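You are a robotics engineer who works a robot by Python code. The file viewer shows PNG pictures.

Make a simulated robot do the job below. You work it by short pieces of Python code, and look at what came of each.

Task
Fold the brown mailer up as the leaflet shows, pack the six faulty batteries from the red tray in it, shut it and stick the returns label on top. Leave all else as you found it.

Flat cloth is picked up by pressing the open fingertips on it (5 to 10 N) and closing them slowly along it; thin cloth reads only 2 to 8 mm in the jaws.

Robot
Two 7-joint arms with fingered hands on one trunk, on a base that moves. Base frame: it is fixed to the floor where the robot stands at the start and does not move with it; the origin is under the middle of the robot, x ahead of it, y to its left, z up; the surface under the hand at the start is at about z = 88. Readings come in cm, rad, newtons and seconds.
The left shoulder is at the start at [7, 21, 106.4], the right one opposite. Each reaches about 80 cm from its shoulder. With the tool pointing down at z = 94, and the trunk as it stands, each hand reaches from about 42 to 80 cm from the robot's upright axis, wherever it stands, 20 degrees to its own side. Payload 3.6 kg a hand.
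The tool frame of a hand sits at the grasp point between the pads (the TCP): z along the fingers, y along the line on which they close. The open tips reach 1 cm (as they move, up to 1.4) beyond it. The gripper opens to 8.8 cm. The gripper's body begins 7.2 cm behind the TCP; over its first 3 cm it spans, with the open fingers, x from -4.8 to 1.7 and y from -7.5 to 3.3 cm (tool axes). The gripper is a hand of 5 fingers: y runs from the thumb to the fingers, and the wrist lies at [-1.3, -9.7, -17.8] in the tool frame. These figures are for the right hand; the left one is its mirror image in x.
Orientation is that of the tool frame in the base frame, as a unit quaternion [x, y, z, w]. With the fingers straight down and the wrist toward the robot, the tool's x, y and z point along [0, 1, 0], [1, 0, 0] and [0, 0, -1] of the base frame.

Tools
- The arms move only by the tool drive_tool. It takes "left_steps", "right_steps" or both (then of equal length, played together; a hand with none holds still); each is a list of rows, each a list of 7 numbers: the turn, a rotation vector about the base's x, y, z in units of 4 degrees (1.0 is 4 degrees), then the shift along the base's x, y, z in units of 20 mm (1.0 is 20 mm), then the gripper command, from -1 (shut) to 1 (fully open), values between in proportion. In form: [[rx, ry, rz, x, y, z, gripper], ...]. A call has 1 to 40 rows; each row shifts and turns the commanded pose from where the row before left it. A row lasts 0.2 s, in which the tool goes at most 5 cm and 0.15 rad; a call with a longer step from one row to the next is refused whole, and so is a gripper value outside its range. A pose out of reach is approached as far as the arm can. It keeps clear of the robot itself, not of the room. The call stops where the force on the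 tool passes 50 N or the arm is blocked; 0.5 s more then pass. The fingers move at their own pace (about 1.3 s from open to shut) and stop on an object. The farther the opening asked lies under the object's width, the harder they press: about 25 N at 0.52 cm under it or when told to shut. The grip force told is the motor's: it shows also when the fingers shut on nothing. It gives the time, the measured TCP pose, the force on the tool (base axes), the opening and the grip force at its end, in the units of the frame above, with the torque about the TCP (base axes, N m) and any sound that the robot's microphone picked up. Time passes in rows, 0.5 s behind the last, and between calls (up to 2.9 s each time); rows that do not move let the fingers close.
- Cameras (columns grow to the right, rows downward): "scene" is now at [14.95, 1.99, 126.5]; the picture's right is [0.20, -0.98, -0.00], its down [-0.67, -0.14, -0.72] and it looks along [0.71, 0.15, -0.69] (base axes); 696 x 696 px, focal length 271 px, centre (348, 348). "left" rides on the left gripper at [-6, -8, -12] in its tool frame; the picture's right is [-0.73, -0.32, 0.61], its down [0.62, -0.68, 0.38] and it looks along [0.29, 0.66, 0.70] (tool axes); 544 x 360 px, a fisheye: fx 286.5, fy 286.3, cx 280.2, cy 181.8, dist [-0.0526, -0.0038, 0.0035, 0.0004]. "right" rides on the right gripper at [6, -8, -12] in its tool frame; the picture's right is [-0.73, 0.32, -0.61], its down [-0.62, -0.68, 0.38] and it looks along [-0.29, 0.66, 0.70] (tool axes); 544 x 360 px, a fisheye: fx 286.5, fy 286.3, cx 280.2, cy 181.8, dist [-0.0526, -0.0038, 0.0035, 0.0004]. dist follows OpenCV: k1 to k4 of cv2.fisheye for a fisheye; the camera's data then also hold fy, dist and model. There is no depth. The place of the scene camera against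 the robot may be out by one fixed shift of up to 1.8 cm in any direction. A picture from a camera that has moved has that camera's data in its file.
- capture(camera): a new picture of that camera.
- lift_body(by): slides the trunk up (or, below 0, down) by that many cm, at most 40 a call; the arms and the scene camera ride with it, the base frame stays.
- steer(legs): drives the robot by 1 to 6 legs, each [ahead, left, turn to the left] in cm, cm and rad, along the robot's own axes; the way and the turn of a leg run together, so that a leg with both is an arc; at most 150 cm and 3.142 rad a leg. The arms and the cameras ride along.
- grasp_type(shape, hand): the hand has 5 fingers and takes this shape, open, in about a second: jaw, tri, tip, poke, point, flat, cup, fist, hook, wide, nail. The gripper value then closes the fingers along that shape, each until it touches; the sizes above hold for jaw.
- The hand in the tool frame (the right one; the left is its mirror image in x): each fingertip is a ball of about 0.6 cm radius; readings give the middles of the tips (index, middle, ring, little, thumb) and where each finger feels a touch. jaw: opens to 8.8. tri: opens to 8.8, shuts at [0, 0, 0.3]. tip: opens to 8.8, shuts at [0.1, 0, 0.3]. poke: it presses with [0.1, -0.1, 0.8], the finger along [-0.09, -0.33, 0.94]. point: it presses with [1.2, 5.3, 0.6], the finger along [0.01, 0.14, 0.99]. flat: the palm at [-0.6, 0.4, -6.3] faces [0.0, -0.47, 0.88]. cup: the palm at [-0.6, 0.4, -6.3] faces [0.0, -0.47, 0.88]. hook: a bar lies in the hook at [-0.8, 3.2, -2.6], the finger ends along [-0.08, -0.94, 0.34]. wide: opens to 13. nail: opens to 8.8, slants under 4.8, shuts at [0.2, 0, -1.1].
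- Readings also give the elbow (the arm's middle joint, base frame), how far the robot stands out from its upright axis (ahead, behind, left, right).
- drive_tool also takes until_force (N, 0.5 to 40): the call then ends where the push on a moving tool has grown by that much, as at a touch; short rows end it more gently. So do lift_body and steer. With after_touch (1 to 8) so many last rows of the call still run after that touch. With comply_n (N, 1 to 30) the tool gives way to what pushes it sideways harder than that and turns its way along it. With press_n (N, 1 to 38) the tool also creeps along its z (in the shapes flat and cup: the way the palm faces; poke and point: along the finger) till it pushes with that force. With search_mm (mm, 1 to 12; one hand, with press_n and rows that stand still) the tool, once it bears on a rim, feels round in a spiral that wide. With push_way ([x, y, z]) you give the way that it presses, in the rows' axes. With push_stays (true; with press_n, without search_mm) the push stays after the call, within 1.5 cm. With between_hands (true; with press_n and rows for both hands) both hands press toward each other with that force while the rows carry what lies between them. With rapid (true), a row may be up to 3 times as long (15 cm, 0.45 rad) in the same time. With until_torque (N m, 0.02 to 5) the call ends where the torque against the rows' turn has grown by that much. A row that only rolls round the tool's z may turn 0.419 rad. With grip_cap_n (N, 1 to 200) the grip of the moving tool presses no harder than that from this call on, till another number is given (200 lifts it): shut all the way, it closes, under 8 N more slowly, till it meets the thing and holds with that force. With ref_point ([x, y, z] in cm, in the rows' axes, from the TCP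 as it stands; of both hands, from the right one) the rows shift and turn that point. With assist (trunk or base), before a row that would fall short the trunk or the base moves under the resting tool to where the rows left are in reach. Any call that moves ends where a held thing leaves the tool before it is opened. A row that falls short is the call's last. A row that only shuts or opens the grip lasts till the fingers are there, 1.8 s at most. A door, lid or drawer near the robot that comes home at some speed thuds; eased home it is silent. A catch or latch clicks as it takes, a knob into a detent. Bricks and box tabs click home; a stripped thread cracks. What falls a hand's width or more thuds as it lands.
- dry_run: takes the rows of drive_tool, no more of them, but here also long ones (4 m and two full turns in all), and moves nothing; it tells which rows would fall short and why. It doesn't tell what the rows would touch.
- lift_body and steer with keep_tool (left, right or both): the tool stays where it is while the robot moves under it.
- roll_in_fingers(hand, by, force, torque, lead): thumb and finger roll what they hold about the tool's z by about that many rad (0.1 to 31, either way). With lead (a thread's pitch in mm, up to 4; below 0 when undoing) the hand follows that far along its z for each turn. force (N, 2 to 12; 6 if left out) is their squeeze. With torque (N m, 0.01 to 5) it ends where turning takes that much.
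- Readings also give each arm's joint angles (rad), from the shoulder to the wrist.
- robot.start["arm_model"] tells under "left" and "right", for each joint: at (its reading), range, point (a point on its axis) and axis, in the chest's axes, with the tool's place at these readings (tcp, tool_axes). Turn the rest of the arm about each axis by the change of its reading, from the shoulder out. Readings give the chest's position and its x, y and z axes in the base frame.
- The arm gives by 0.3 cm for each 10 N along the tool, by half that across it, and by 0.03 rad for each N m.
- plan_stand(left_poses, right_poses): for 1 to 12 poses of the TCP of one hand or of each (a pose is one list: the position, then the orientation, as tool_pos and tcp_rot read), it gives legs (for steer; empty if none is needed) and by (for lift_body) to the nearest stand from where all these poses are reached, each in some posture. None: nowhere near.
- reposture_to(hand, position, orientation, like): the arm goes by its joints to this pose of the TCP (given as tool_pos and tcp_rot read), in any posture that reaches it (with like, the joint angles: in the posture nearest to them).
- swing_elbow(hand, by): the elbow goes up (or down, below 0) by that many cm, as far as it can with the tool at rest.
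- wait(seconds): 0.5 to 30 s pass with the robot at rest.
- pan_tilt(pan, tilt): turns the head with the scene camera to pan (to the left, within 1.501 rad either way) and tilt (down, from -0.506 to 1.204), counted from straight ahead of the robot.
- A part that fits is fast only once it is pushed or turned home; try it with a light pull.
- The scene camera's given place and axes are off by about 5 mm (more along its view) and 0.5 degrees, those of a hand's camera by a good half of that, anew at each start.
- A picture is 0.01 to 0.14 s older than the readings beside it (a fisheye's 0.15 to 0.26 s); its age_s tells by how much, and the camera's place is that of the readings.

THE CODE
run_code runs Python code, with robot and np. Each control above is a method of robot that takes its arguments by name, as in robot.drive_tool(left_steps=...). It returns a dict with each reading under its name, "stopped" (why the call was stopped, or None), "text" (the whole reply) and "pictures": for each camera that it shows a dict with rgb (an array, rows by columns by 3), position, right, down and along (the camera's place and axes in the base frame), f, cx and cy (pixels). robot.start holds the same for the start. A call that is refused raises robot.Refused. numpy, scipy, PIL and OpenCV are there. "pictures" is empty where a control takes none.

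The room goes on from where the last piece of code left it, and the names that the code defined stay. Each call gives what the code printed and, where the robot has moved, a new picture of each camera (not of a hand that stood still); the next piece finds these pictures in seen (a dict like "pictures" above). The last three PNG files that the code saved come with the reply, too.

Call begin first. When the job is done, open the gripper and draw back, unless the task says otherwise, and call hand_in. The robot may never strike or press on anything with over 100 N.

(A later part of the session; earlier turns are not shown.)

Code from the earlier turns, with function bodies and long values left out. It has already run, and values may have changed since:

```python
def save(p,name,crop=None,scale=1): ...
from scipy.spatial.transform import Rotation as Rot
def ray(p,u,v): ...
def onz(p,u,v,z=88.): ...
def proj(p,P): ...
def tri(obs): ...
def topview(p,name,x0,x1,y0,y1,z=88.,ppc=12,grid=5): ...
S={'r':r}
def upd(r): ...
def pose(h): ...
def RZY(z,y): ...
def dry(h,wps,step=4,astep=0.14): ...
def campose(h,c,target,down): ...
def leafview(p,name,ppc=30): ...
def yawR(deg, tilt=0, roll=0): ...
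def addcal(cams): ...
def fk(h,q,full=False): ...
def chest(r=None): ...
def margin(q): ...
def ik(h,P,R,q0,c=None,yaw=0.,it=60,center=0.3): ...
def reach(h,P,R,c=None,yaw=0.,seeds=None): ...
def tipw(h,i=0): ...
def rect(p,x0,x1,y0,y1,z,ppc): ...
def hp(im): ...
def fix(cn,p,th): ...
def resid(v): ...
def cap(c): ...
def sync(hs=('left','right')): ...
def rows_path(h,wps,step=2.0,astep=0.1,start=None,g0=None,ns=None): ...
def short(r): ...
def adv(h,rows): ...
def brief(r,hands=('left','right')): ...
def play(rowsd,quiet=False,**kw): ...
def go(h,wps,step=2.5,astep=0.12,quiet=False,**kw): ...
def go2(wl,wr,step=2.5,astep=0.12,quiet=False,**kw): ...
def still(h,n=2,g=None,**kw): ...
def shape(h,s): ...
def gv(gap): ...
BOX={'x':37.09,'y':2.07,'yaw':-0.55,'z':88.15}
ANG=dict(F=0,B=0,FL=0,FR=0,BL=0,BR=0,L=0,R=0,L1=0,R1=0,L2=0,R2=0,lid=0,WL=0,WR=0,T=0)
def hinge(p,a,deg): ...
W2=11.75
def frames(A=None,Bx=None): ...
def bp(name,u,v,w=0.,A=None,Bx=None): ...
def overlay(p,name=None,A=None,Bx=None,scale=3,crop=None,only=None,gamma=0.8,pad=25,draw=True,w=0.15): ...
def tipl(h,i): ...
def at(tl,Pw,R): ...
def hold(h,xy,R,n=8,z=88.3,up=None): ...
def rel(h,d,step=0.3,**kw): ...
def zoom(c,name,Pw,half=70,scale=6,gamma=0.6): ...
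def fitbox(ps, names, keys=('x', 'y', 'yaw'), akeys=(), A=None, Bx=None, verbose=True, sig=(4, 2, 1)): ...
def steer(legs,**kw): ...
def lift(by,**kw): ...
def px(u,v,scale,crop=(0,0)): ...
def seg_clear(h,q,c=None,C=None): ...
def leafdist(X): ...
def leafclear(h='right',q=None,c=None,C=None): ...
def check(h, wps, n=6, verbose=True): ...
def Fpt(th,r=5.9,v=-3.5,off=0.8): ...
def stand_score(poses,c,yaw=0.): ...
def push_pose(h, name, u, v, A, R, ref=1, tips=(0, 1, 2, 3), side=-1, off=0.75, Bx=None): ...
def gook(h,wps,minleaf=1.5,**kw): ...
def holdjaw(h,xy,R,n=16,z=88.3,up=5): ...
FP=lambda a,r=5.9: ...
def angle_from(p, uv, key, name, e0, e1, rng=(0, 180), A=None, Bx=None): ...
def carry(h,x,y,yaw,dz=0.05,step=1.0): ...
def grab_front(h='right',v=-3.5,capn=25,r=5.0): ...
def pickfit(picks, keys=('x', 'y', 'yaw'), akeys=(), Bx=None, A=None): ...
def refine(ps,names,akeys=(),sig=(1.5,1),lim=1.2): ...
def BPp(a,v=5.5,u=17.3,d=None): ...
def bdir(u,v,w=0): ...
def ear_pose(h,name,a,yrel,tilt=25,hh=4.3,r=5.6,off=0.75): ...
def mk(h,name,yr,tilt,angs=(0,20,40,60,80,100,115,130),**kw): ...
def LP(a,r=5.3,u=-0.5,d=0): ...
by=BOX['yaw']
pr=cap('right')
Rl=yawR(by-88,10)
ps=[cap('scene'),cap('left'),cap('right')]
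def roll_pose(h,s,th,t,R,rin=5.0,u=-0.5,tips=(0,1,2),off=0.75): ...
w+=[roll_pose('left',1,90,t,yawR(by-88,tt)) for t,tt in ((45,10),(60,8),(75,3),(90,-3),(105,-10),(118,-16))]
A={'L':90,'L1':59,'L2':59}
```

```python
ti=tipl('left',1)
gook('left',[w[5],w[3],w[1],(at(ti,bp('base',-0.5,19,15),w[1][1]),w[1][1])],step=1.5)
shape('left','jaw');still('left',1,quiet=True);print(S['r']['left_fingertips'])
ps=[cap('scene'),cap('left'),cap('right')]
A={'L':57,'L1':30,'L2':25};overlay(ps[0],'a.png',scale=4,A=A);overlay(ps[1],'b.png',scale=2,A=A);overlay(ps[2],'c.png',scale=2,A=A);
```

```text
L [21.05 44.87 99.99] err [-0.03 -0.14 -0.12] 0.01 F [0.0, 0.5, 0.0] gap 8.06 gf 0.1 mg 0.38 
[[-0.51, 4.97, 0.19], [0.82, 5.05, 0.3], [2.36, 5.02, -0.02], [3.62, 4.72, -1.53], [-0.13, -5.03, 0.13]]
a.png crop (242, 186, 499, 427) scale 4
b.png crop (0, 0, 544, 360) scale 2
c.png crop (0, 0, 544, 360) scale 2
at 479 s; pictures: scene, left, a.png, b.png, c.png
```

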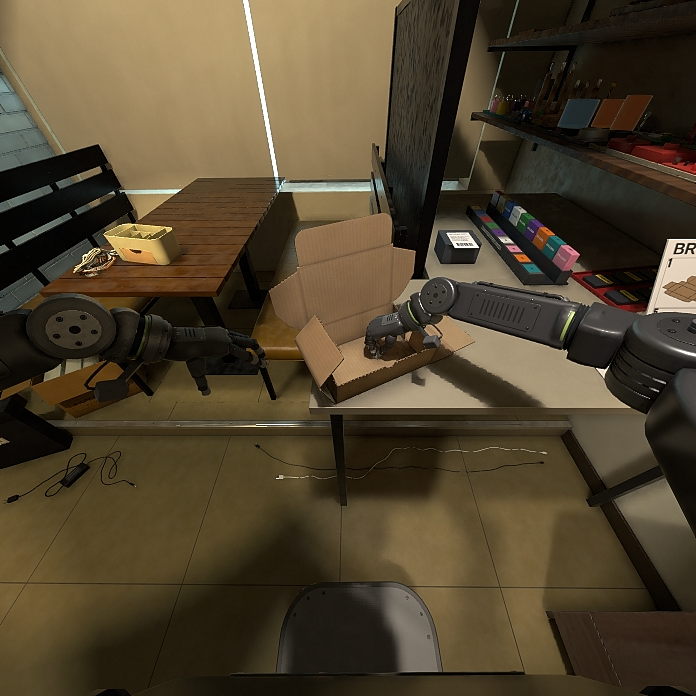

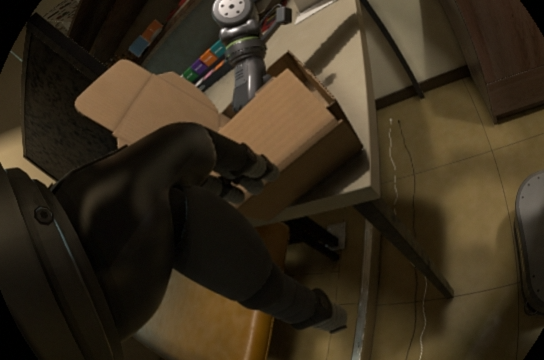

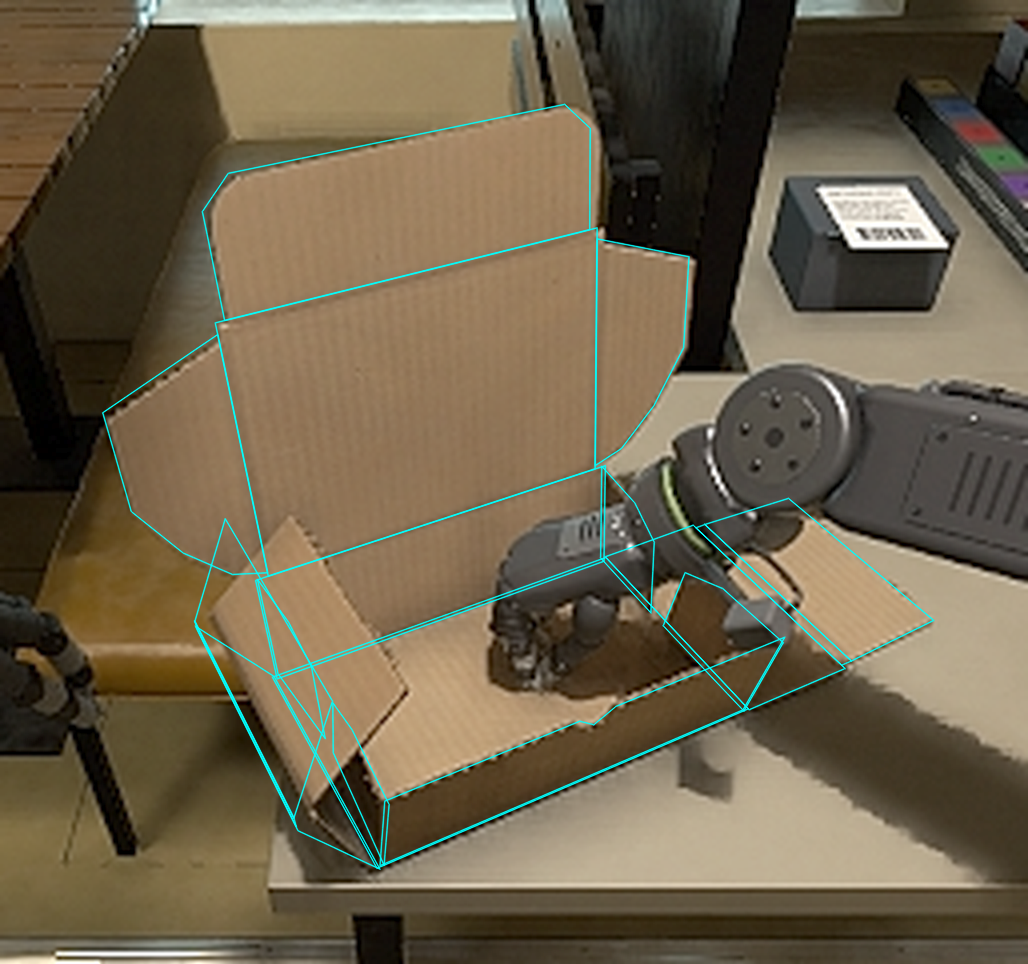

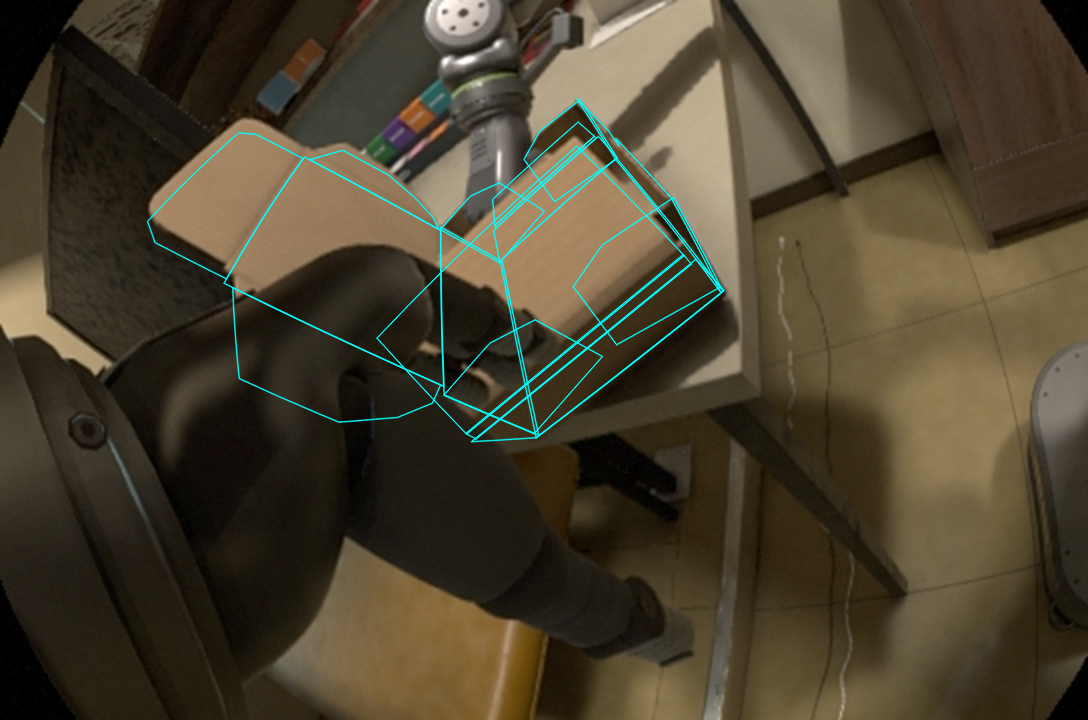

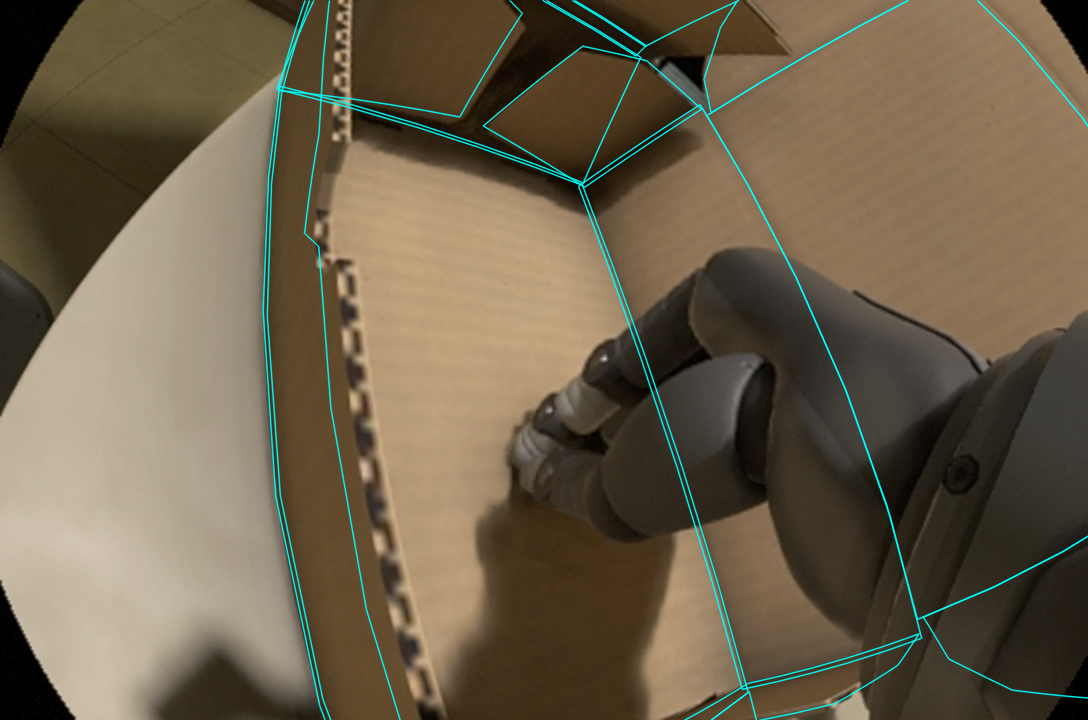

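```python
def squeeze_wp(s,th,t,tilt,rin=4.7,u=-0.6,off=0.75,toff=0.95,yrel=90):
    n='L' if s>0 else 'R';T=frames({n:th,n+'1':t*0.5,n+'2':t*0.5})
    R=yawR(BOX['yaw']-s*yrel,tilt);y=R.apply([0,1,0])
    Fp=(T[n+'2']@np.array([u,s*(19.6+rin),-off,1]))[:3]
    nrm=-T[n][:3,2];p0=(T[n]@np.array([0,s*W2,-toff,1]))[:3]
    sp=min(10.0,((p0-Fp)@nrm)/(-(y@nrm)))
    P=Fp-R.apply([0.85*s,sp/2,0.3])
    return (P,R,gv(sp-1.2))
seq=[(65,72,35),(78,82,35),(90,95,35),(90,108,30),(90,120,25),(90,130,20),(90,140,15),(90,150,11),(90,160,7),(90,170,3)]
W=[squeeze_wp(1,*x) for x in seq]
for x in W: print(x[0],round((x[2]+1)*4.4,1),end='; ')
w0=[(W[0][0]+bdir(0,2.5,3),W[0][1],1.0)]
check('left',w0+W)
still('left',1,1.0,grip_cap_n=14,quiet=True)
gook('left',w0,step=1.5);gook('left',W[:3],step=0.6)
gook('left',W[3:5],step=0.4,astep=0.04);still('left',2)
A={'L':90,'L1':60,'L2':60};overlay(cap('left'),'b.png',scale=2,A=A);overlay(cap('scene'),'a.png',scale=4,A=A,draw=False);
```

```text
[27.12 33.3  97.68] 4.5; [28.29 30.92 96.44] 5.3; [29.09 29.31 94.15] 6.4; [29.1  29.29 93.4 ] 6.0; [29.06 29.36 92.79] 5.5; [29.   29.49 92.36] 4.9; [28.91 29.67 91.97] 4.2; [28.79 29.91 91.59] 3.6; [28.65 30.2  91.27] 2.8; [28.49 30.51 91.03] 2.1; left margin,leaf,err [(0.4, 64.0, 0.0), (0.49, 61.6, 0.0), (0.55, 59.1, 0.0), (0.61, 57.4, 0.0), (0.66, 57.0, 0.0), (0.61, 56.6, 0.0), (0.49, 56.3, 0.0), (0.45, 56.1, 0.0), (0.45, 55.9, 0.0), (0.47, 55.9, 0.0), (0.51, 55.8, 0.0)] elbow [  8.97  62.8  118.67]
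  L [ 25.96  35.51 100.73] err [-0.05 -0.03  0.05] 0.01 F [0.1, 0.9, 0.1] gap 8.2 gf 0.1 mg 0.47 
  L [29.04 29.22 94.13] err [-0.05 -0.09 -0.02] 0.01 F [-0.8, 0.4, 1.2] gap 6.56 gf 0.0 mg 0.54 ('touch', [[-0.52, 3.52, 0.7], [0.85, 3.51, 0.8], None, None, None])
  L [29.06 29.42 92.76] err [-0.    0.06 -0.03] 0.01 F [-0.4, -0.5, 2.0] gap 5.15 gf 0.9 mg 0.50 ('touch', [[-0.52, 2.79, 0.63], None, [2.34, 2.66, 0.33], None, [0.0, -2.67, 0.6]])
  L [29.08 29.38 92.75] err [ 0.02  0.02 -0.04] 0.01 F [0.3, -0.7, 2.1] gap 5.12 gf 1.0 mg 0.50 ('touch', [[-0.51, 2.83, 0.63], [0.92, 2.79, 0.54], [2.29, 2.65, 0.31], None, [0.03, -2.67, 0.51]])
b.png crop (0, 0, 544, 360) scale 2
a.png crop (241, 186, 499, 428) scale 4
at 488 s; pictures: scene, left, b.png, a.png
```

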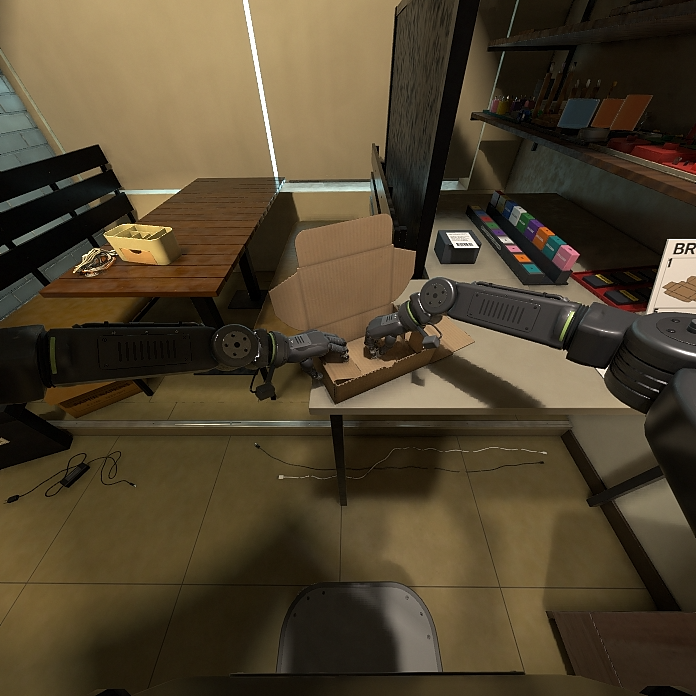

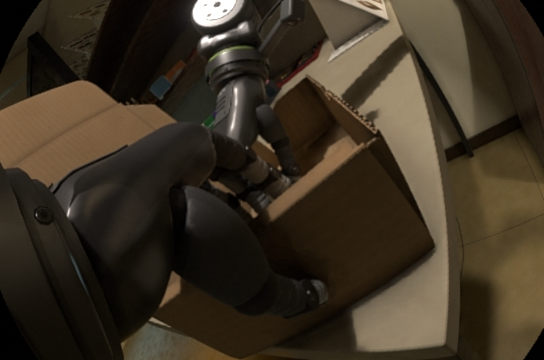

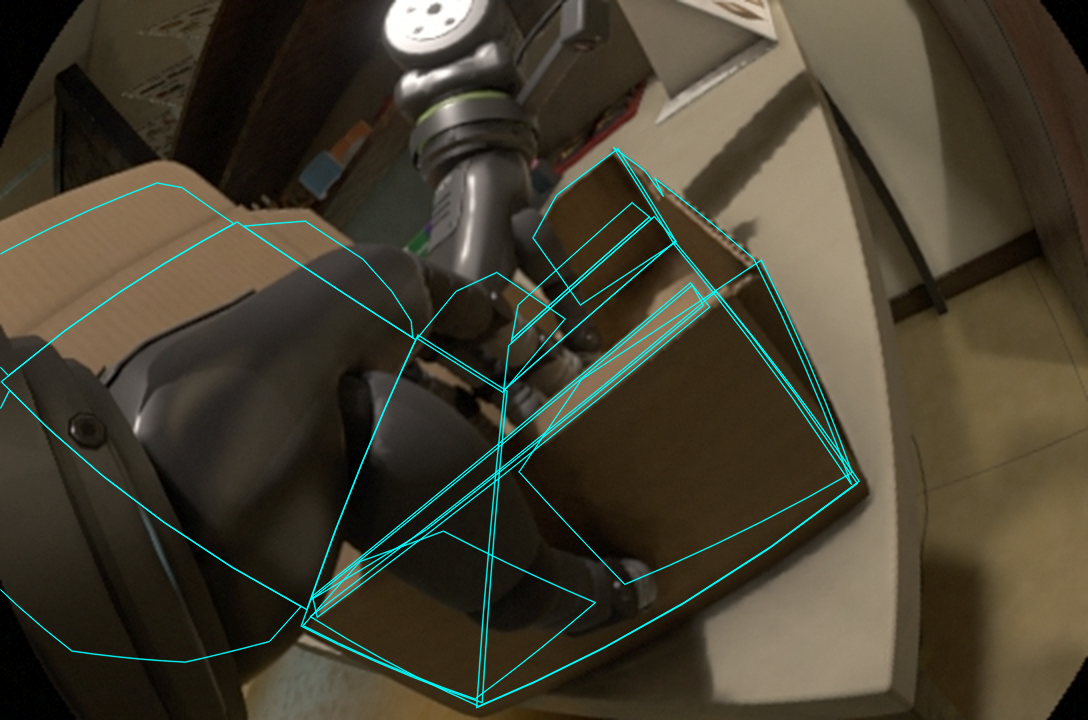

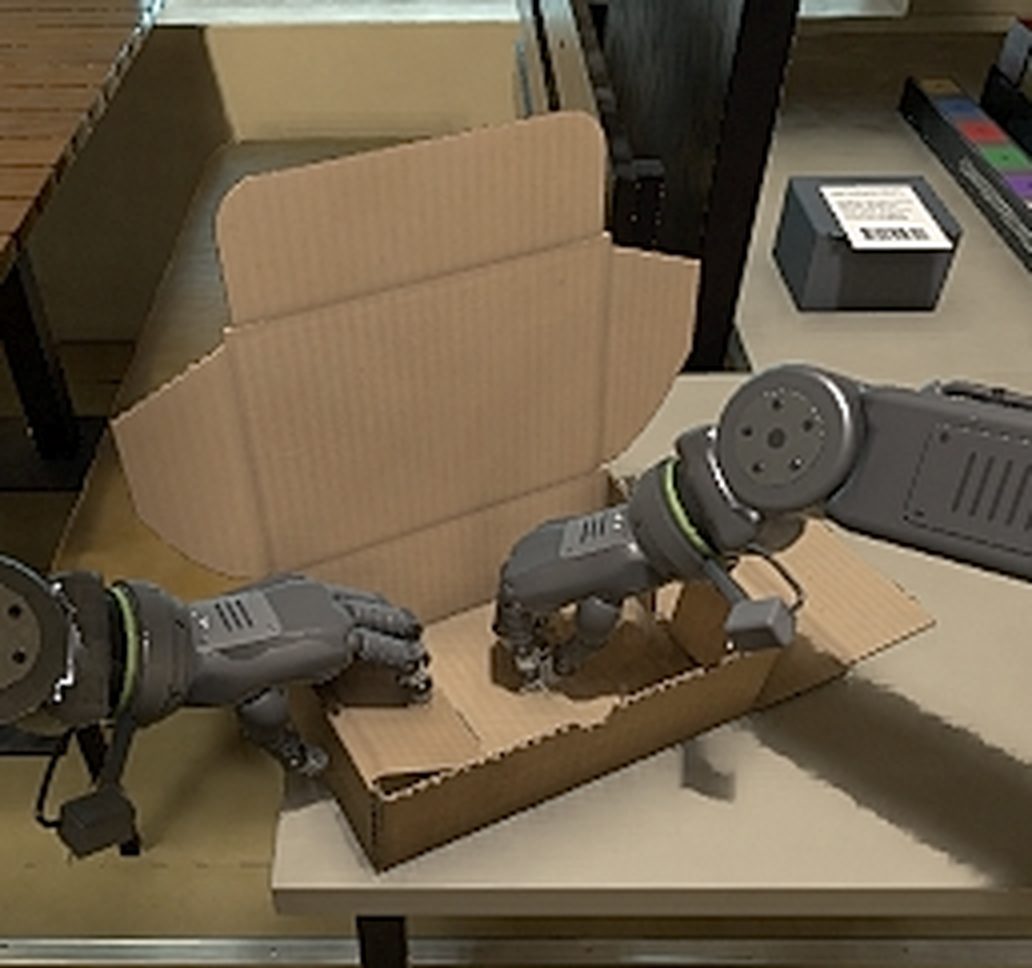

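```python
for k in range(5,10):
    r=gook('left',[W[k]],step=0.3,astep=0.04);
r=still('left',2)
A={'L':90,'L1':85,'L2':85};overlay(cap('left'),'b.png',scale=2,A=A,draw=False);overlay(cap('right'),'c.png',scale=2,A=A,gamma=0.6,draw=False);overlay(cap('scene'),'a.png',scale=4,A=A,draw=False);
```

```text
L [28.93 29.44 92.46] err [-0.07 -0.05  0.1 ] 0.01 F [0.5, 0.4, 2.2] gap 4.52 gf 0.9 mg 0.36 ('touch', [[-0.57, 2.45, 0.63], [0.88, 2.54, 0.59], None, None, [-0.07, -2.33, 0.49]])
  L [28.8  29.69 92.09] err [-0.11  0.02  0.12] 0.01 F [0.3, 1.1, 2.6] gap 3.8 gf 1.6 mg 0.25 ('touch', [[-0.46, 2.07, 0.43], [1.02, 2.09, 0.5], None, None, [0.04, -1.99, 0.32]])
  L [28.68 30.   91.64] err [-0.11  0.09  0.05] 0.01 F [-0.5, 1.0, 2.9] gap 3.2 gf 1.6 mg 0.18 ('touch', [[-0.54, 1.68, 0.54], [0.94, 1.77, 0.57], None, None, [-0.04, -1.59, 0.45]])
  L [28.6  30.26 91.23] err [-0.05  0.06 -0.04] 0.01 F [-1.5, 2.9, 2.7] gap 2.57 gf 3.6 mg 0.15 ('touch', [[-0.55, 1.23, 0.27], [0.88, 1.18, 0.33], None, None, [0.04, -1.17, 0.26]])
  L [28.49 30.58 90.96] err [-0.    0.07 -0.07] 0.01 F [-1.3, 2.7, 1.3] gap 1.99 gf 6.1 mg 0.13 ('touch', [[-0.54, 0.85, 0.25], [0.91, 0.94, 0.29], None, None, [0.05, -0.86, 0.14]])
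  L [28.4  30.59 90.9 ] err [-0.09  0.08 -0.13] 0.01 F [-1.0, -1.1, 1.3] gap 2.11 gf 2.3 mg 0.13 ('touch', [[-0.49, 1.13, 0.45], None, [2.32, 0.94, 0.16], [3.65, 0.84, -0.97], [-0.1, -0.98, 0.32]])
b.png crop (0, 0, 544, 360) scale 2
c.png crop (0, 0, 544, 360) scale 2
a.png crop (241, 186, 499, 428) scale 4
at 495 s; pictures: scene, left, b.png, c.png, a.png
```

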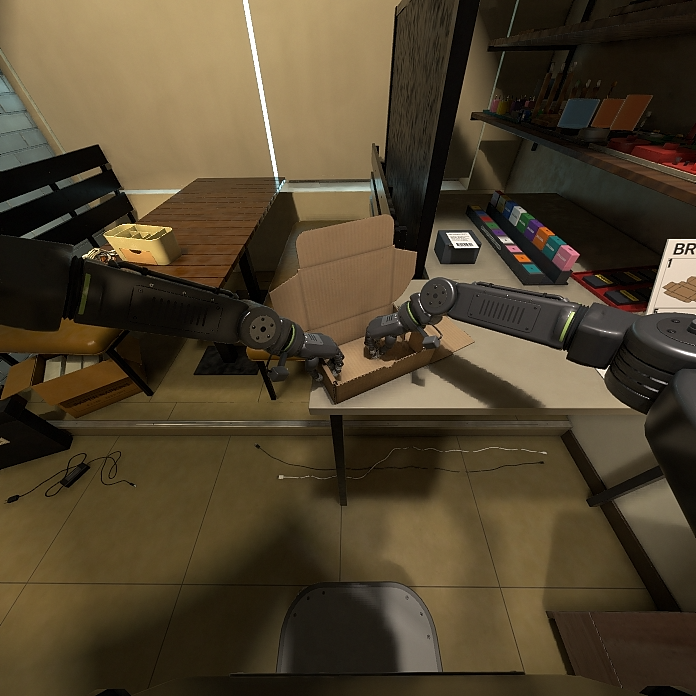

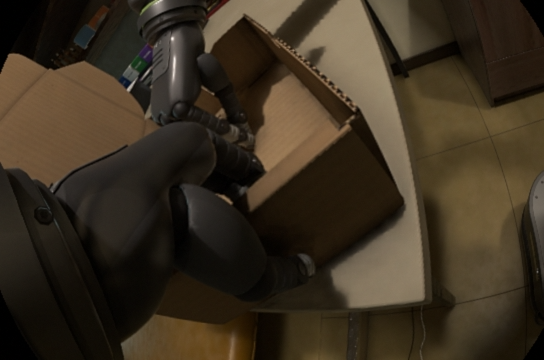

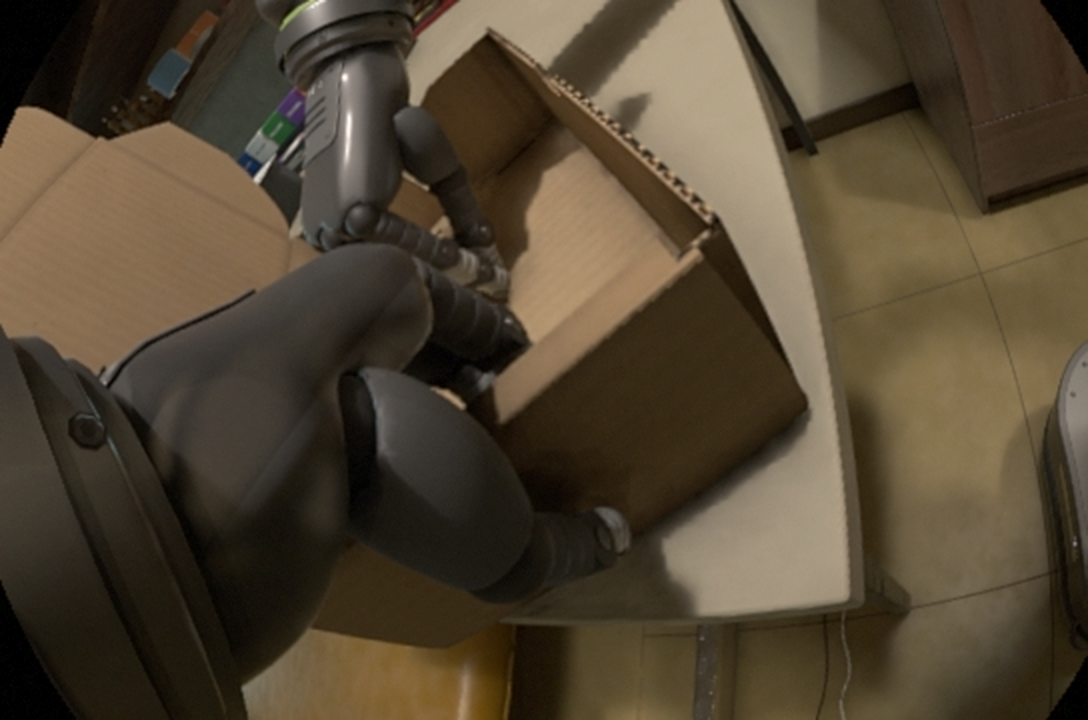

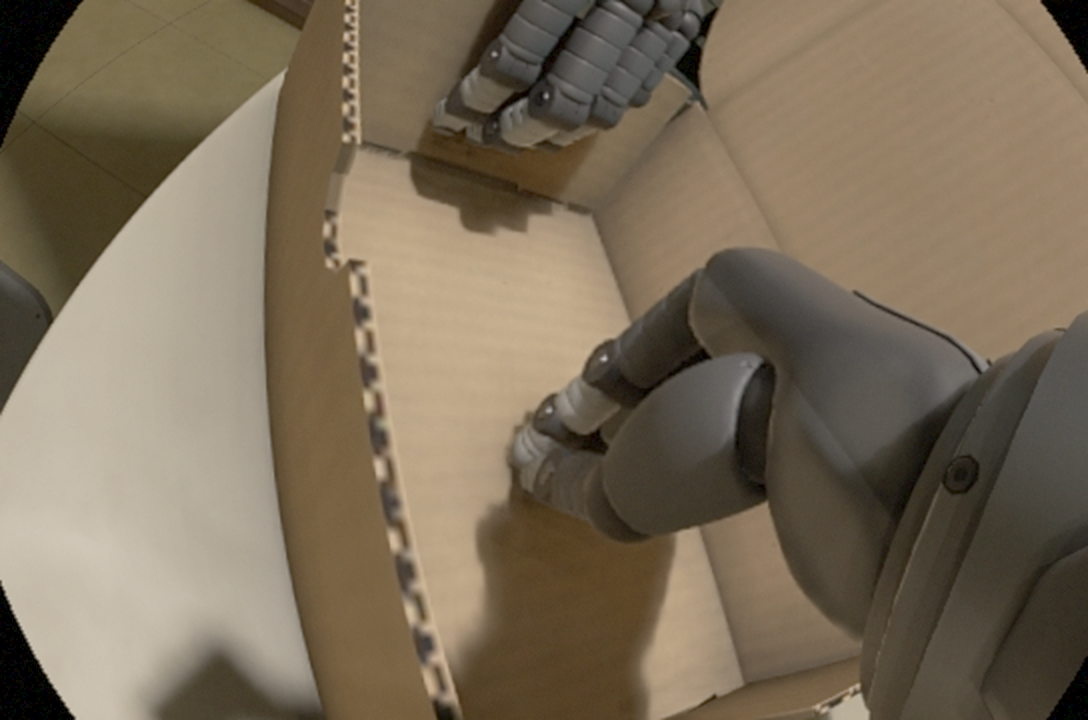

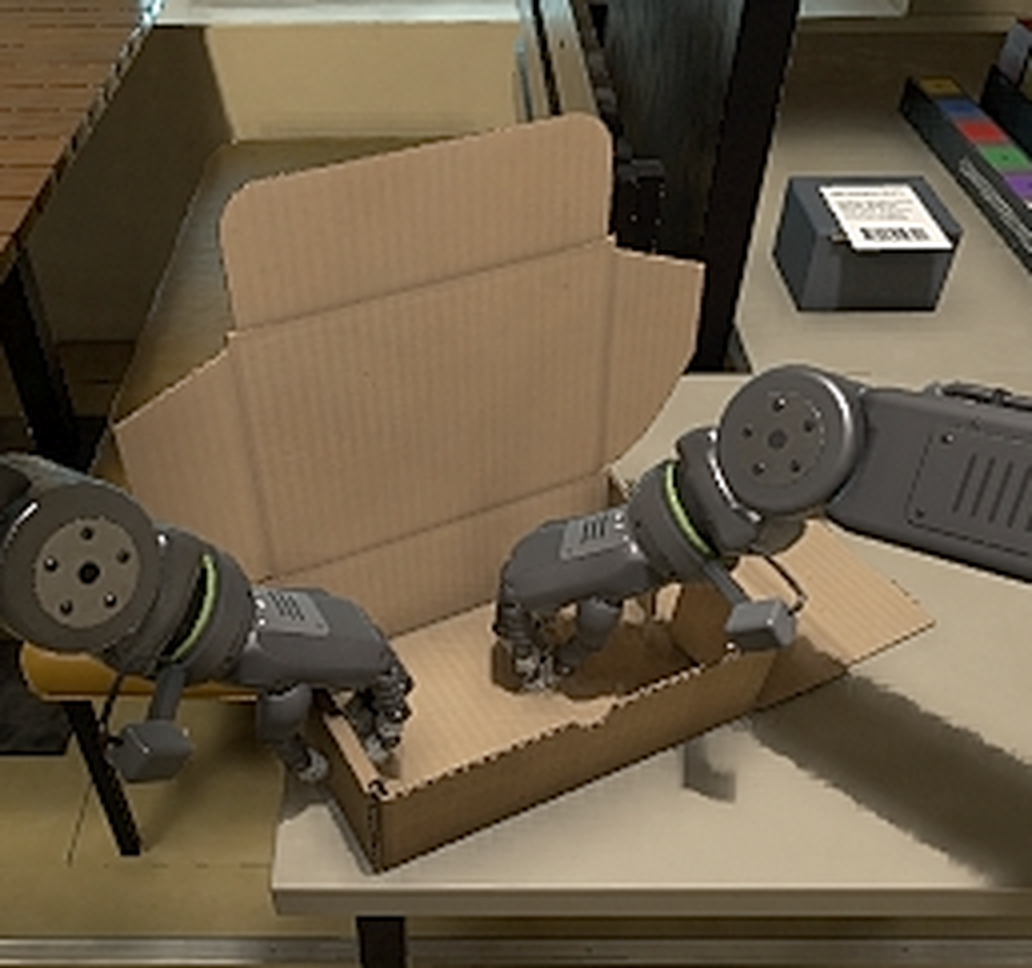

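```python
Wf=squeeze_wp(1,90,178,0,rin=4.7)
print(Wf[0],(Wf[2]+1)*4.4)
r=gook('left',[(Wf[0],Wf[1],gv(1.2))],step=0.2,astep=0.03)
r=still('left',3,-1,grip_cap_n=14);print(r['left_fingertips'])
print([l for l in r['text'].split('\n') if 'sound' in l.lower() or 'click' in l.lower()])
overlay(cap('left'),'b.png',scale=2,draw=False);overlay(cap('right'),'c.png',scale=4,crop=(130,0,400,200),gamma=0.6,draw=False);
```

```text
[28.36 30.79 90.89] 1.4134565261333703
  L [28.36 30.91 90.71] err [ 0.    0.12 -0.18] 0.01 F [-1.4, 0.6, 0.3] gap 1.48 gf 14.0 mg 0.13 ('touch', [[-0.51, 0.84, 0.4], [0.94, 0.74, 0.17], None, [3.61, 0.59, -0.89], [0.03, -0.74, 0.03]])
  L [28.28 30.76 90.85] err [-0.08 -0.03 -0.04] 0.01 F [-2.3, 2.2, 0.1] gap 1.38 gf 14.8 mg 0.13 ('touch', [[-0.46, 0.73, 0.31], [0.97, 0.67, 0.19], None, None, [-0.01, -0.59, 0.14]])
[[-0.48, 0.98, 0.19], [0.88, 1.08, 0.25], [2.3, 1.16, -0.05], [3.54, 1.05, -1.1], [-0.02, -1.0, 0.1]]
[]
b.png crop (0, 0, 544, 360) scale 2
c.png crop (130, 0, 400, 200) scale 4
at 497 s; pictures: scene, left, b.png, c.png
```

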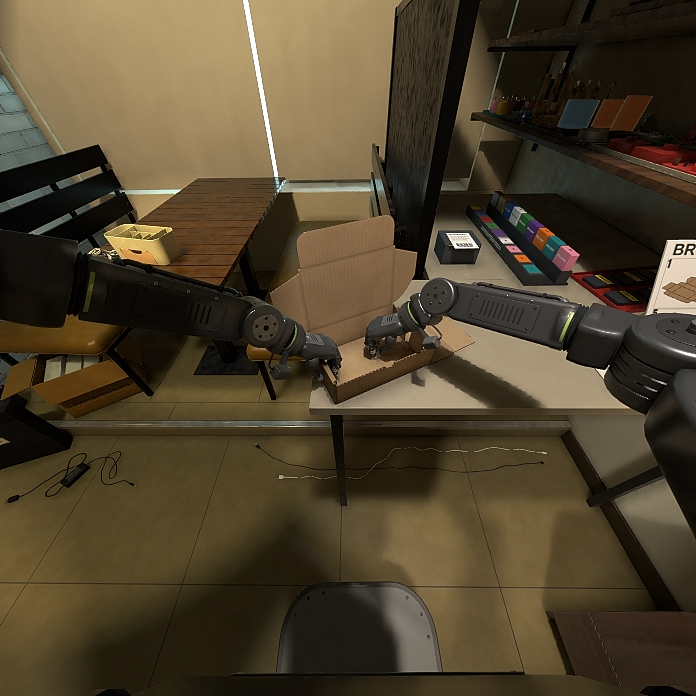

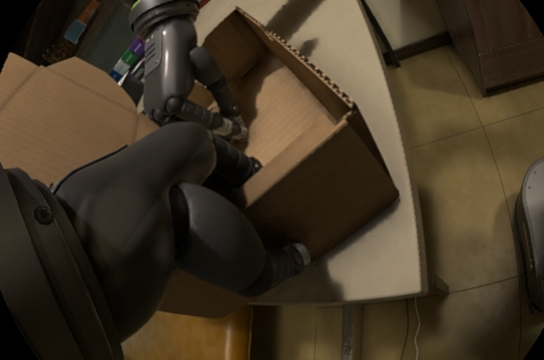

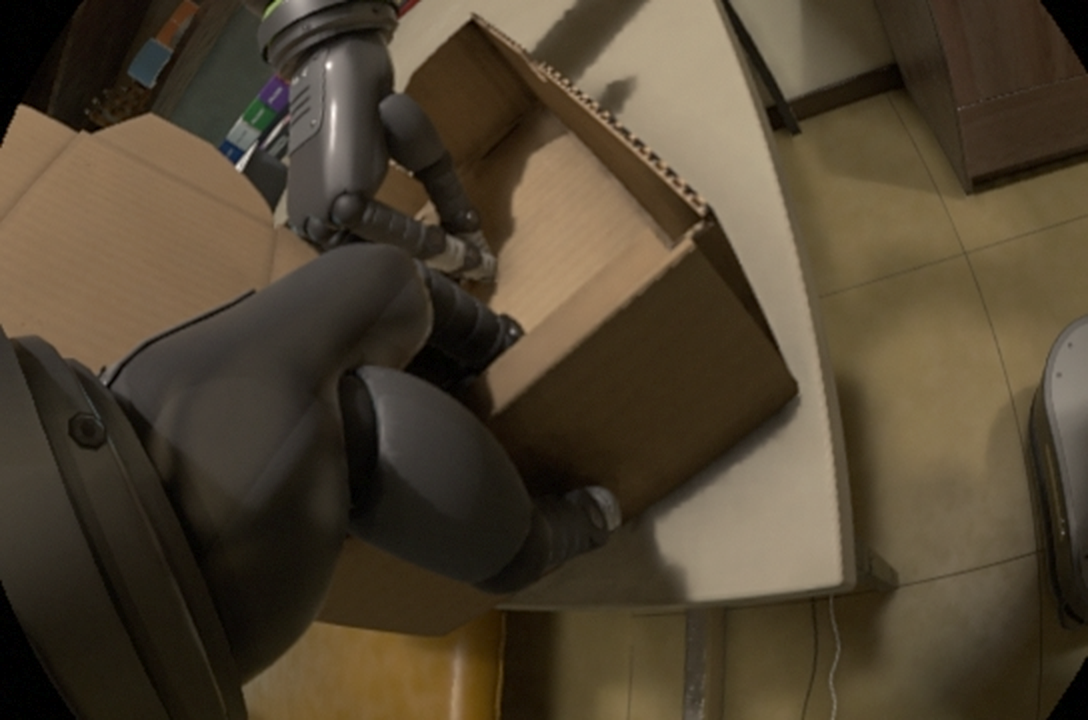

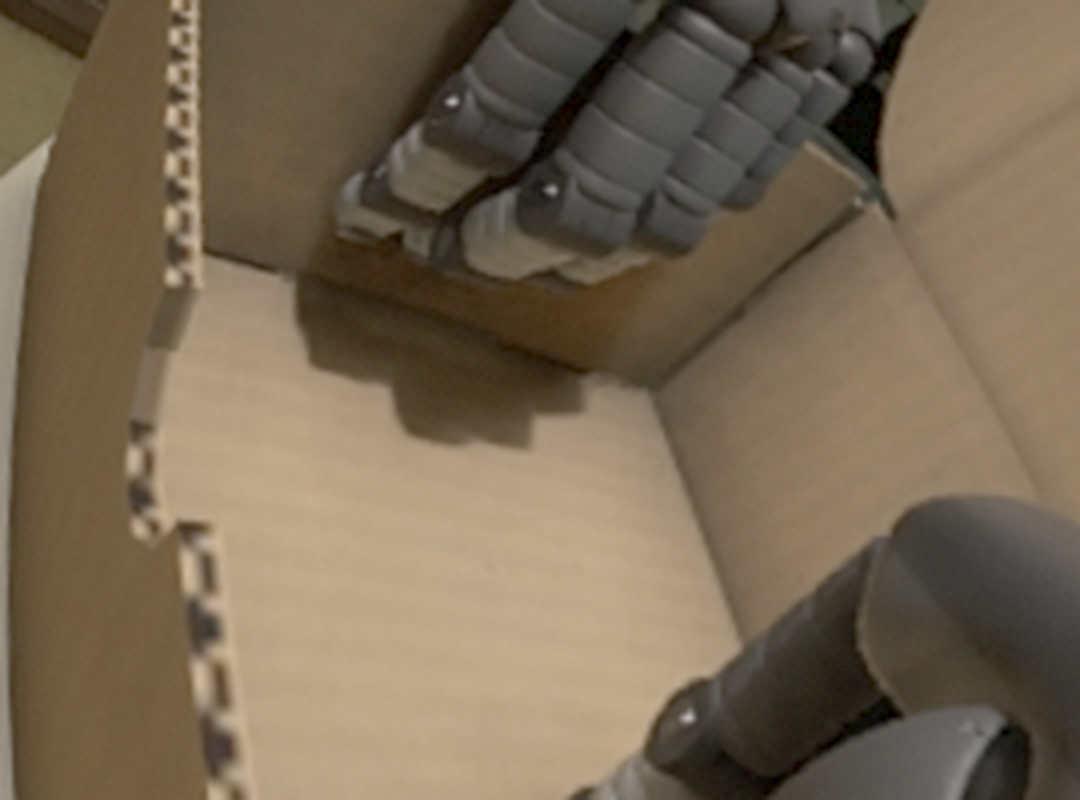

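```python
r=still('left',4,-1,grip_cap_n=25);print(r['text'])
overlay(cap('right'),'c.png',scale=4,crop=(130,0,400,200),gamma=0.6,draw=False);
```

```text
L [28.17 30.85 90.84] err [-0.19  0.06 -0.05] 0.01 F [-6.4, 2.3, 0.6] gap 1.04 gf 24.6 mg 0.13 ('touch', [[-0.06, 0.4, 0.15], [0.7, 0.52, 0.11], [2.38, 0.41, -0.09], [3.53, 0.41, -1.03], [0.07, -0.49, 0.06]])
clock: 498.0
left_tool_pos: [28.17, 30.85, 90.84]
left_tcp_rot: [0.974, 0.226, -0.001, 0.003]
left_wrist_force: [-6.4, 2.3, 0.6]
left_mean force: [-3.55, 3.42, 0.13]
left_wrist_torque: [0.03, 0.05, -0.04]
left_finger_gap: 1.04
left_grip_force: 24.6
left_shape: jaw
left_fingertips: [[-0.1, 0.78, 0.26], [0.73, 0.83, 0.06], [2.35, 0.96, -0.11], [3.61, 0.86, -1.09], [0.16, -0.82, 0.07]]
left_touch: [[-0.06, 0.4, 0.15], [0.7, 0.52, 0.11], [2.38, 0.41, -0.09], [3.53, 0.41, -1.03], [0.07, -0.49, 0.06]]
left_joint angles: [2.018, 0.503, -2.44, 1.789, 2.18, -0.26, -0.372]
left_elbow: [10.24, 58.43, 125.79]
right_tool_pos: [35.53, 19.36, 89.27]
right_tcp_rot: [0.119, 0.992, 0.044, 0.007]
right_wrist_force: [0.0, -0.6, 14.8]
right_mean force: [0.12, -1.42, 15.61]
right_still pressing with: 15
right_wrist_torque: [0.03, 0.07, -0.03]
right_finger_gap: 0.0
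right_grip_force: 7.7
right_shape: jaw
right_fingertips: [[0.58, 0.24, 0.35], [-0.94, 0.13, 0.26], [-2.32, 0.21, -0.02], [-3.6, 0.44, -0.97], [-0.12, -0.24, 0.01]]
right_touch: [[0.55, 0.32, 0.65], -, -, -, [0.16, -0.19, 0.49]]
right_joint angles: [1.466, 0.524, -1.724, 1.29, 2.073, -0.763, -0.836]
right_elbow: [11.51, -9.77, 112.52]
left joints allow a turn about the tool's z of: [1.396, 0.0]
trunk travel left (down, up): [-69.5, 24.5]
robot x, y, heading: [-23.27, 23.79, 0.003]
stands out: [64.0, 26.7, 41.9, 40.9]
chest position: [-23.03, 24.21, 116.0]
chest axes: [[1.0, 0.0001, -0.0006], [-0.0001, 1.0, -0.0006], [0.0006, 0.0006, 1.0]]
head pan, tilt: [0.002, 0.798]
c.png crop (130, 0, 400, 200) scale 4
at 498 s; pictures: scene, left, c.png
```

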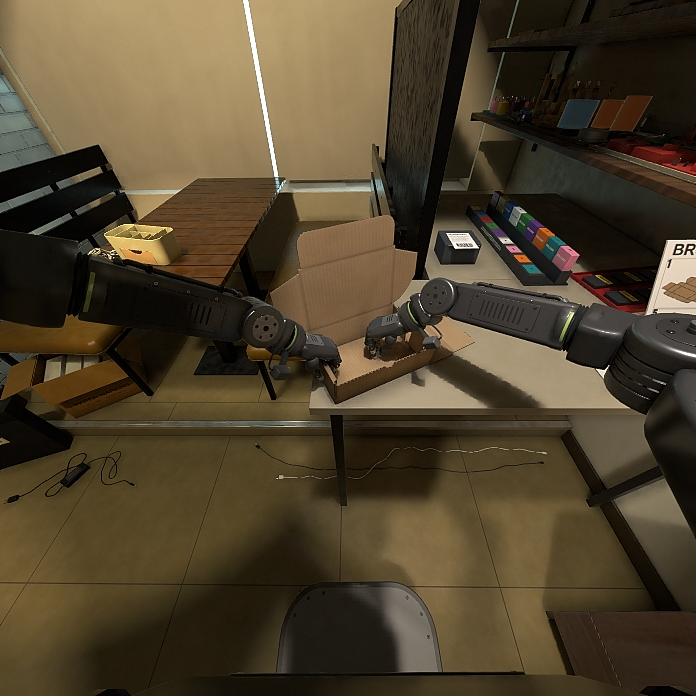

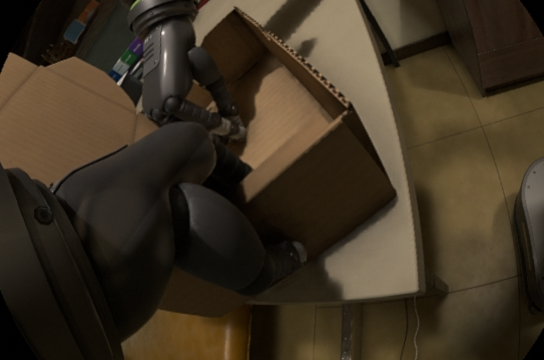

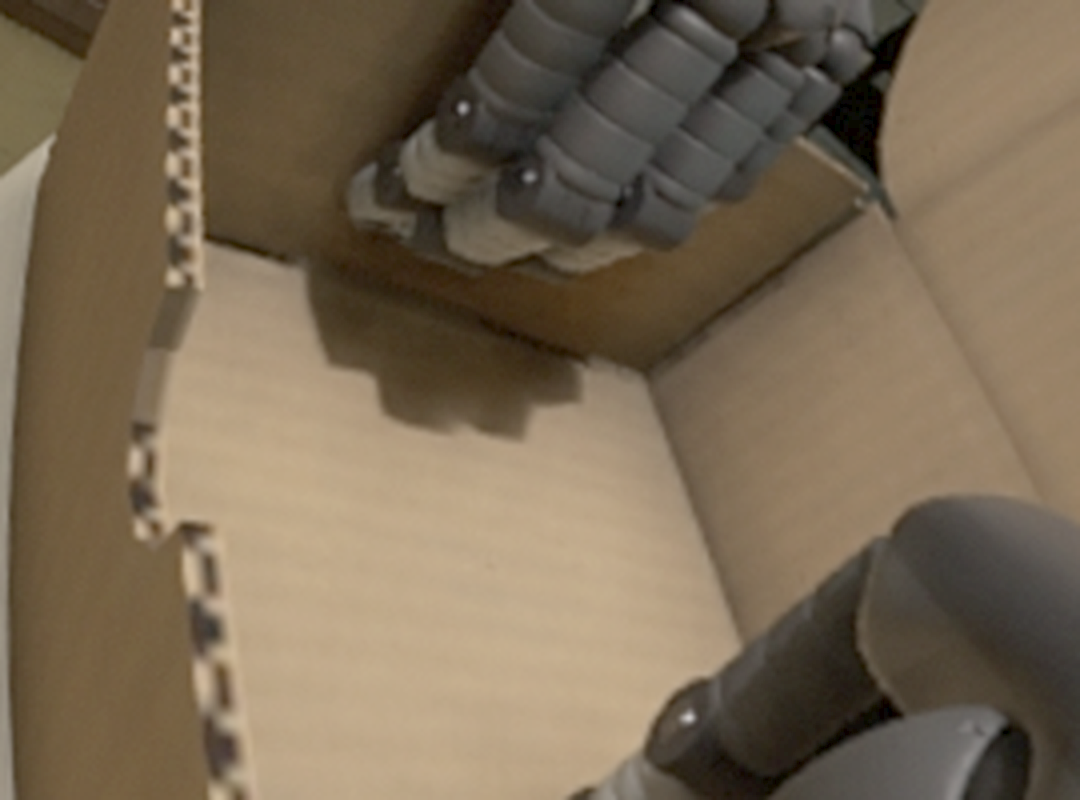

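```python
def boxF(h): 
    r=S['r'];f=r.get(h+'_mean force',r[h+'_wrist_force']);return Rot.from_euler('z',-BOX['yaw'],degrees=True).apply(f)
for k in range(3):
    r=rel('left',bdir(-0.04,0.15,0),step=0.1);r=still('left',3);print(boxF('left'),boxF('right'),r['left_fingertips'][1],r['left_fingertips'][4])
    if 'click' in r['text']: break
overlay(cap('right'),'c.png',scale=4,crop=(130,0,400,200),gamma=0.6,draw=False);
```

```text
L [28.16 30.9  90.85] err [-0.1  -0.   -0.04] 0.01 F [-2.1, 1.5, 0.1] gap 0.96 gf 24.9 mg 0.15 ('touch', [[-0.5, 0.46, 0.2], [0.78, 0.49, 0.13], [2.27, 0.51, -0.15], [3.7, 0.46, -1.03], [0.14, -0.53, 0.14]])
  L [28.16 30.91 90.79] err [-0.1   0.01 -0.1 ] 0.01 F [-1.5, 1.3, -0.1] gap 0.95 gf 24.2 mg 0.16 ('touch', [[-0.67, 0.5, 0.17], [0.79, 0.45, 0.13], [2.31, 0.51, -0.06], [3.66, 0.52, -1.15], [0.09, -0.53, 0.06]])
[-0.41  2.39  0.7 ] [-0.46 -0.48 14.52] [0.83, 0.92, 0.09] [0.16, -0.82, 0.07]
  L [28.14 30.92 90.79] err [-0.01 -0.1  -0.1 ] 0.01 F [1.6, 0.3, 0.3] gap 0.95 gf 25.1 mg 0.19 ('touch', [[-0.64, 0.56, 0.21], [0.77, 0.47, 0.11], [2.27, 0.52, -0.06], [3.68, 0.47, -1.07], [0.09, -0.43, 0.11]])
  L [28.14 30.92 90.79] err [-0.01 -0.1  -0.1 ] 0.01 F [2.2, -0.4, -0.1] gap 0.91 gf 25.3 mg 0.19 ('touch', [[-0.62, 0.45, 0.12], [0.81, 0.55, 0.13], [2.32, 0.54, -0.05], [3.6, 0.44, -1.11], [0.08, -0.36, 0.09]])
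[ 1.75 -0.84  0.42] [-0.81  0.61 14.22] [0.83, 0.92, 0.09] [0.16, -0.82, 0.07]
  L [28.16 30.94 90.78] err [ 0.11 -0.2  -0.11] 0.01 F [4.6, -2.4, 0.3] gap 0.89 gf 25.1 mg 0.22 ('touch', [[-0.58, 0.41, 0.16], [0.88, 0.44, 0.26], [2.27, 0.48, -0.15], [3.48, 0.45, -1.02], [0.03, -0.39, 0.12]])
  L [28.07 30.85 90.94] err [ 0.02 -0.29  0.05] 0.01 F [2.5, -3.7, 1.0] gap 0.91 gf 25.1 mg 0.23 ('touch', [[-0.46, 0.62, 0.25], [1.01, 0.46, 0.15], [2.39, 0.53, -0.14], [3.61, 0.52, -1.1], [0.08, -0.41, 0.12]])
[ 1.84 -4.18  0.13] [-0.65  1.35 14.14] [1.0, 0.93, 0.18] [0.09, -0.67, 0.01]
c.png crop (130, 0, 400, 200) scale 4
at 503 s; pictures: scene, c.png
```

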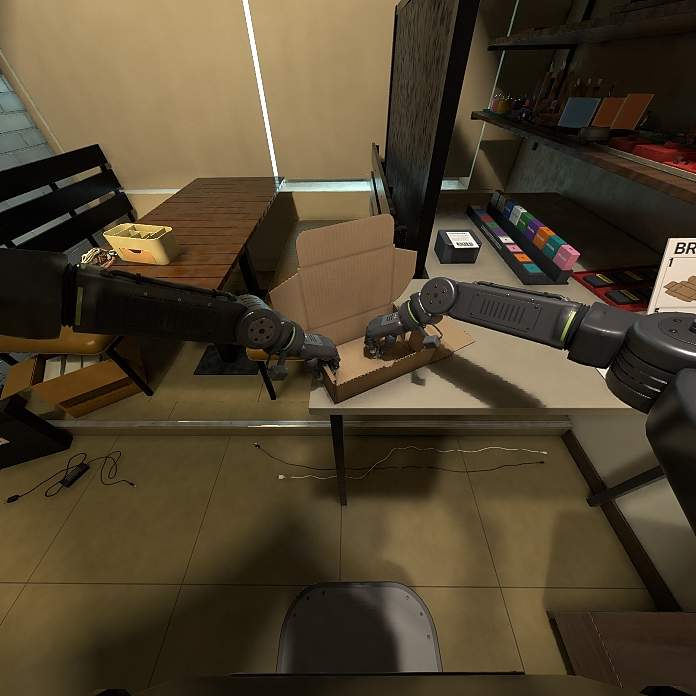

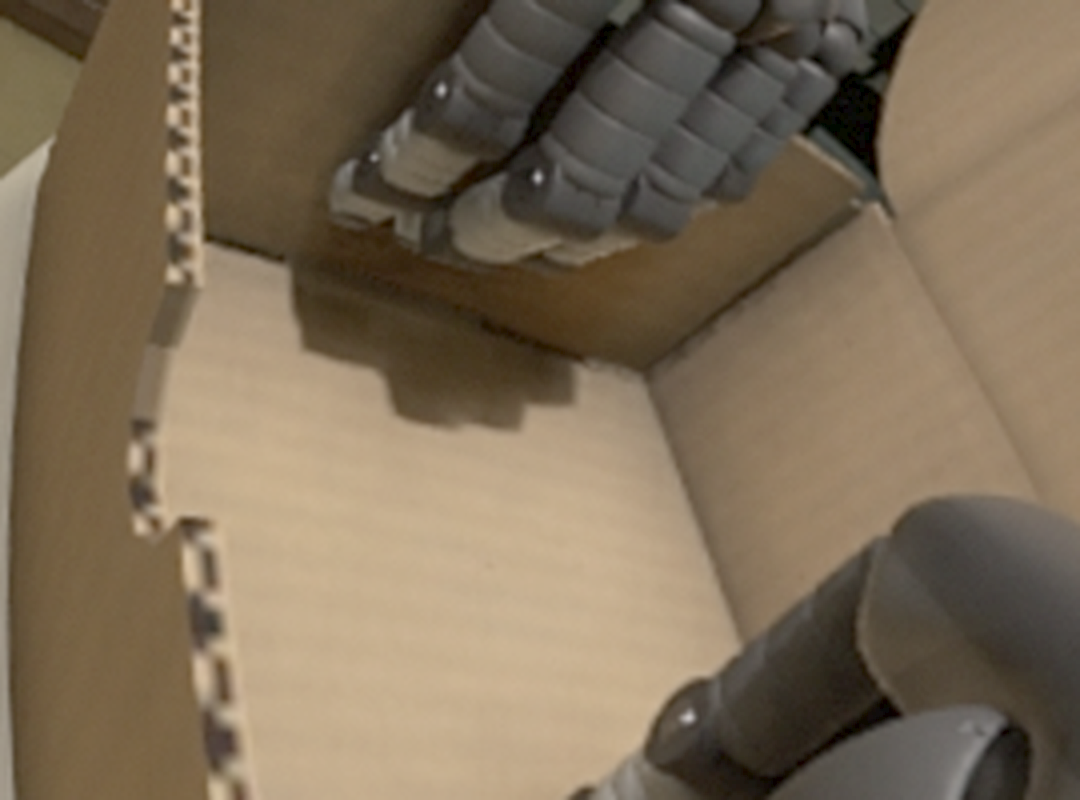

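```python
rel('left',bdir(0.08,-0.2,0),step=0.1,quiet=True)
for gp in (1.5,2.5,4):
    r=still('left',3,gv(gp))
overlay(cap('right'),'c.png',scale=4,crop=(130,0,400,200),gamma=0.6,draw=False);overlay(cap('left'),'b.png',scale=2,draw=False);
```

```text
L [28.15 30.92 90.87] err [-0.06 -0.07 -0.02] 0.01 F [0.1, -0.1, -0.8] gap 1.34 gf 0.1 mg 0.29 
  L [28.15 30.93 90.87] err [-0.06 -0.06 -0.02] 0.01 F [0.1, 1.2, 0.1] gap 2.32 gf 0.1 mg 0.29 
  L [28.15 30.93 90.87] err [-0.06 -0.06 -0.02] 0.01 F [-0.2, -0.2, -0.5] gap 3.91 gf 0.0 mg 0.29 
c.png crop (130, 0, 400, 200) scale 4
b.png crop (0, 0, 544, 360) scale 2
at 508 s; pictures: scene, left, c.png, b.png
```

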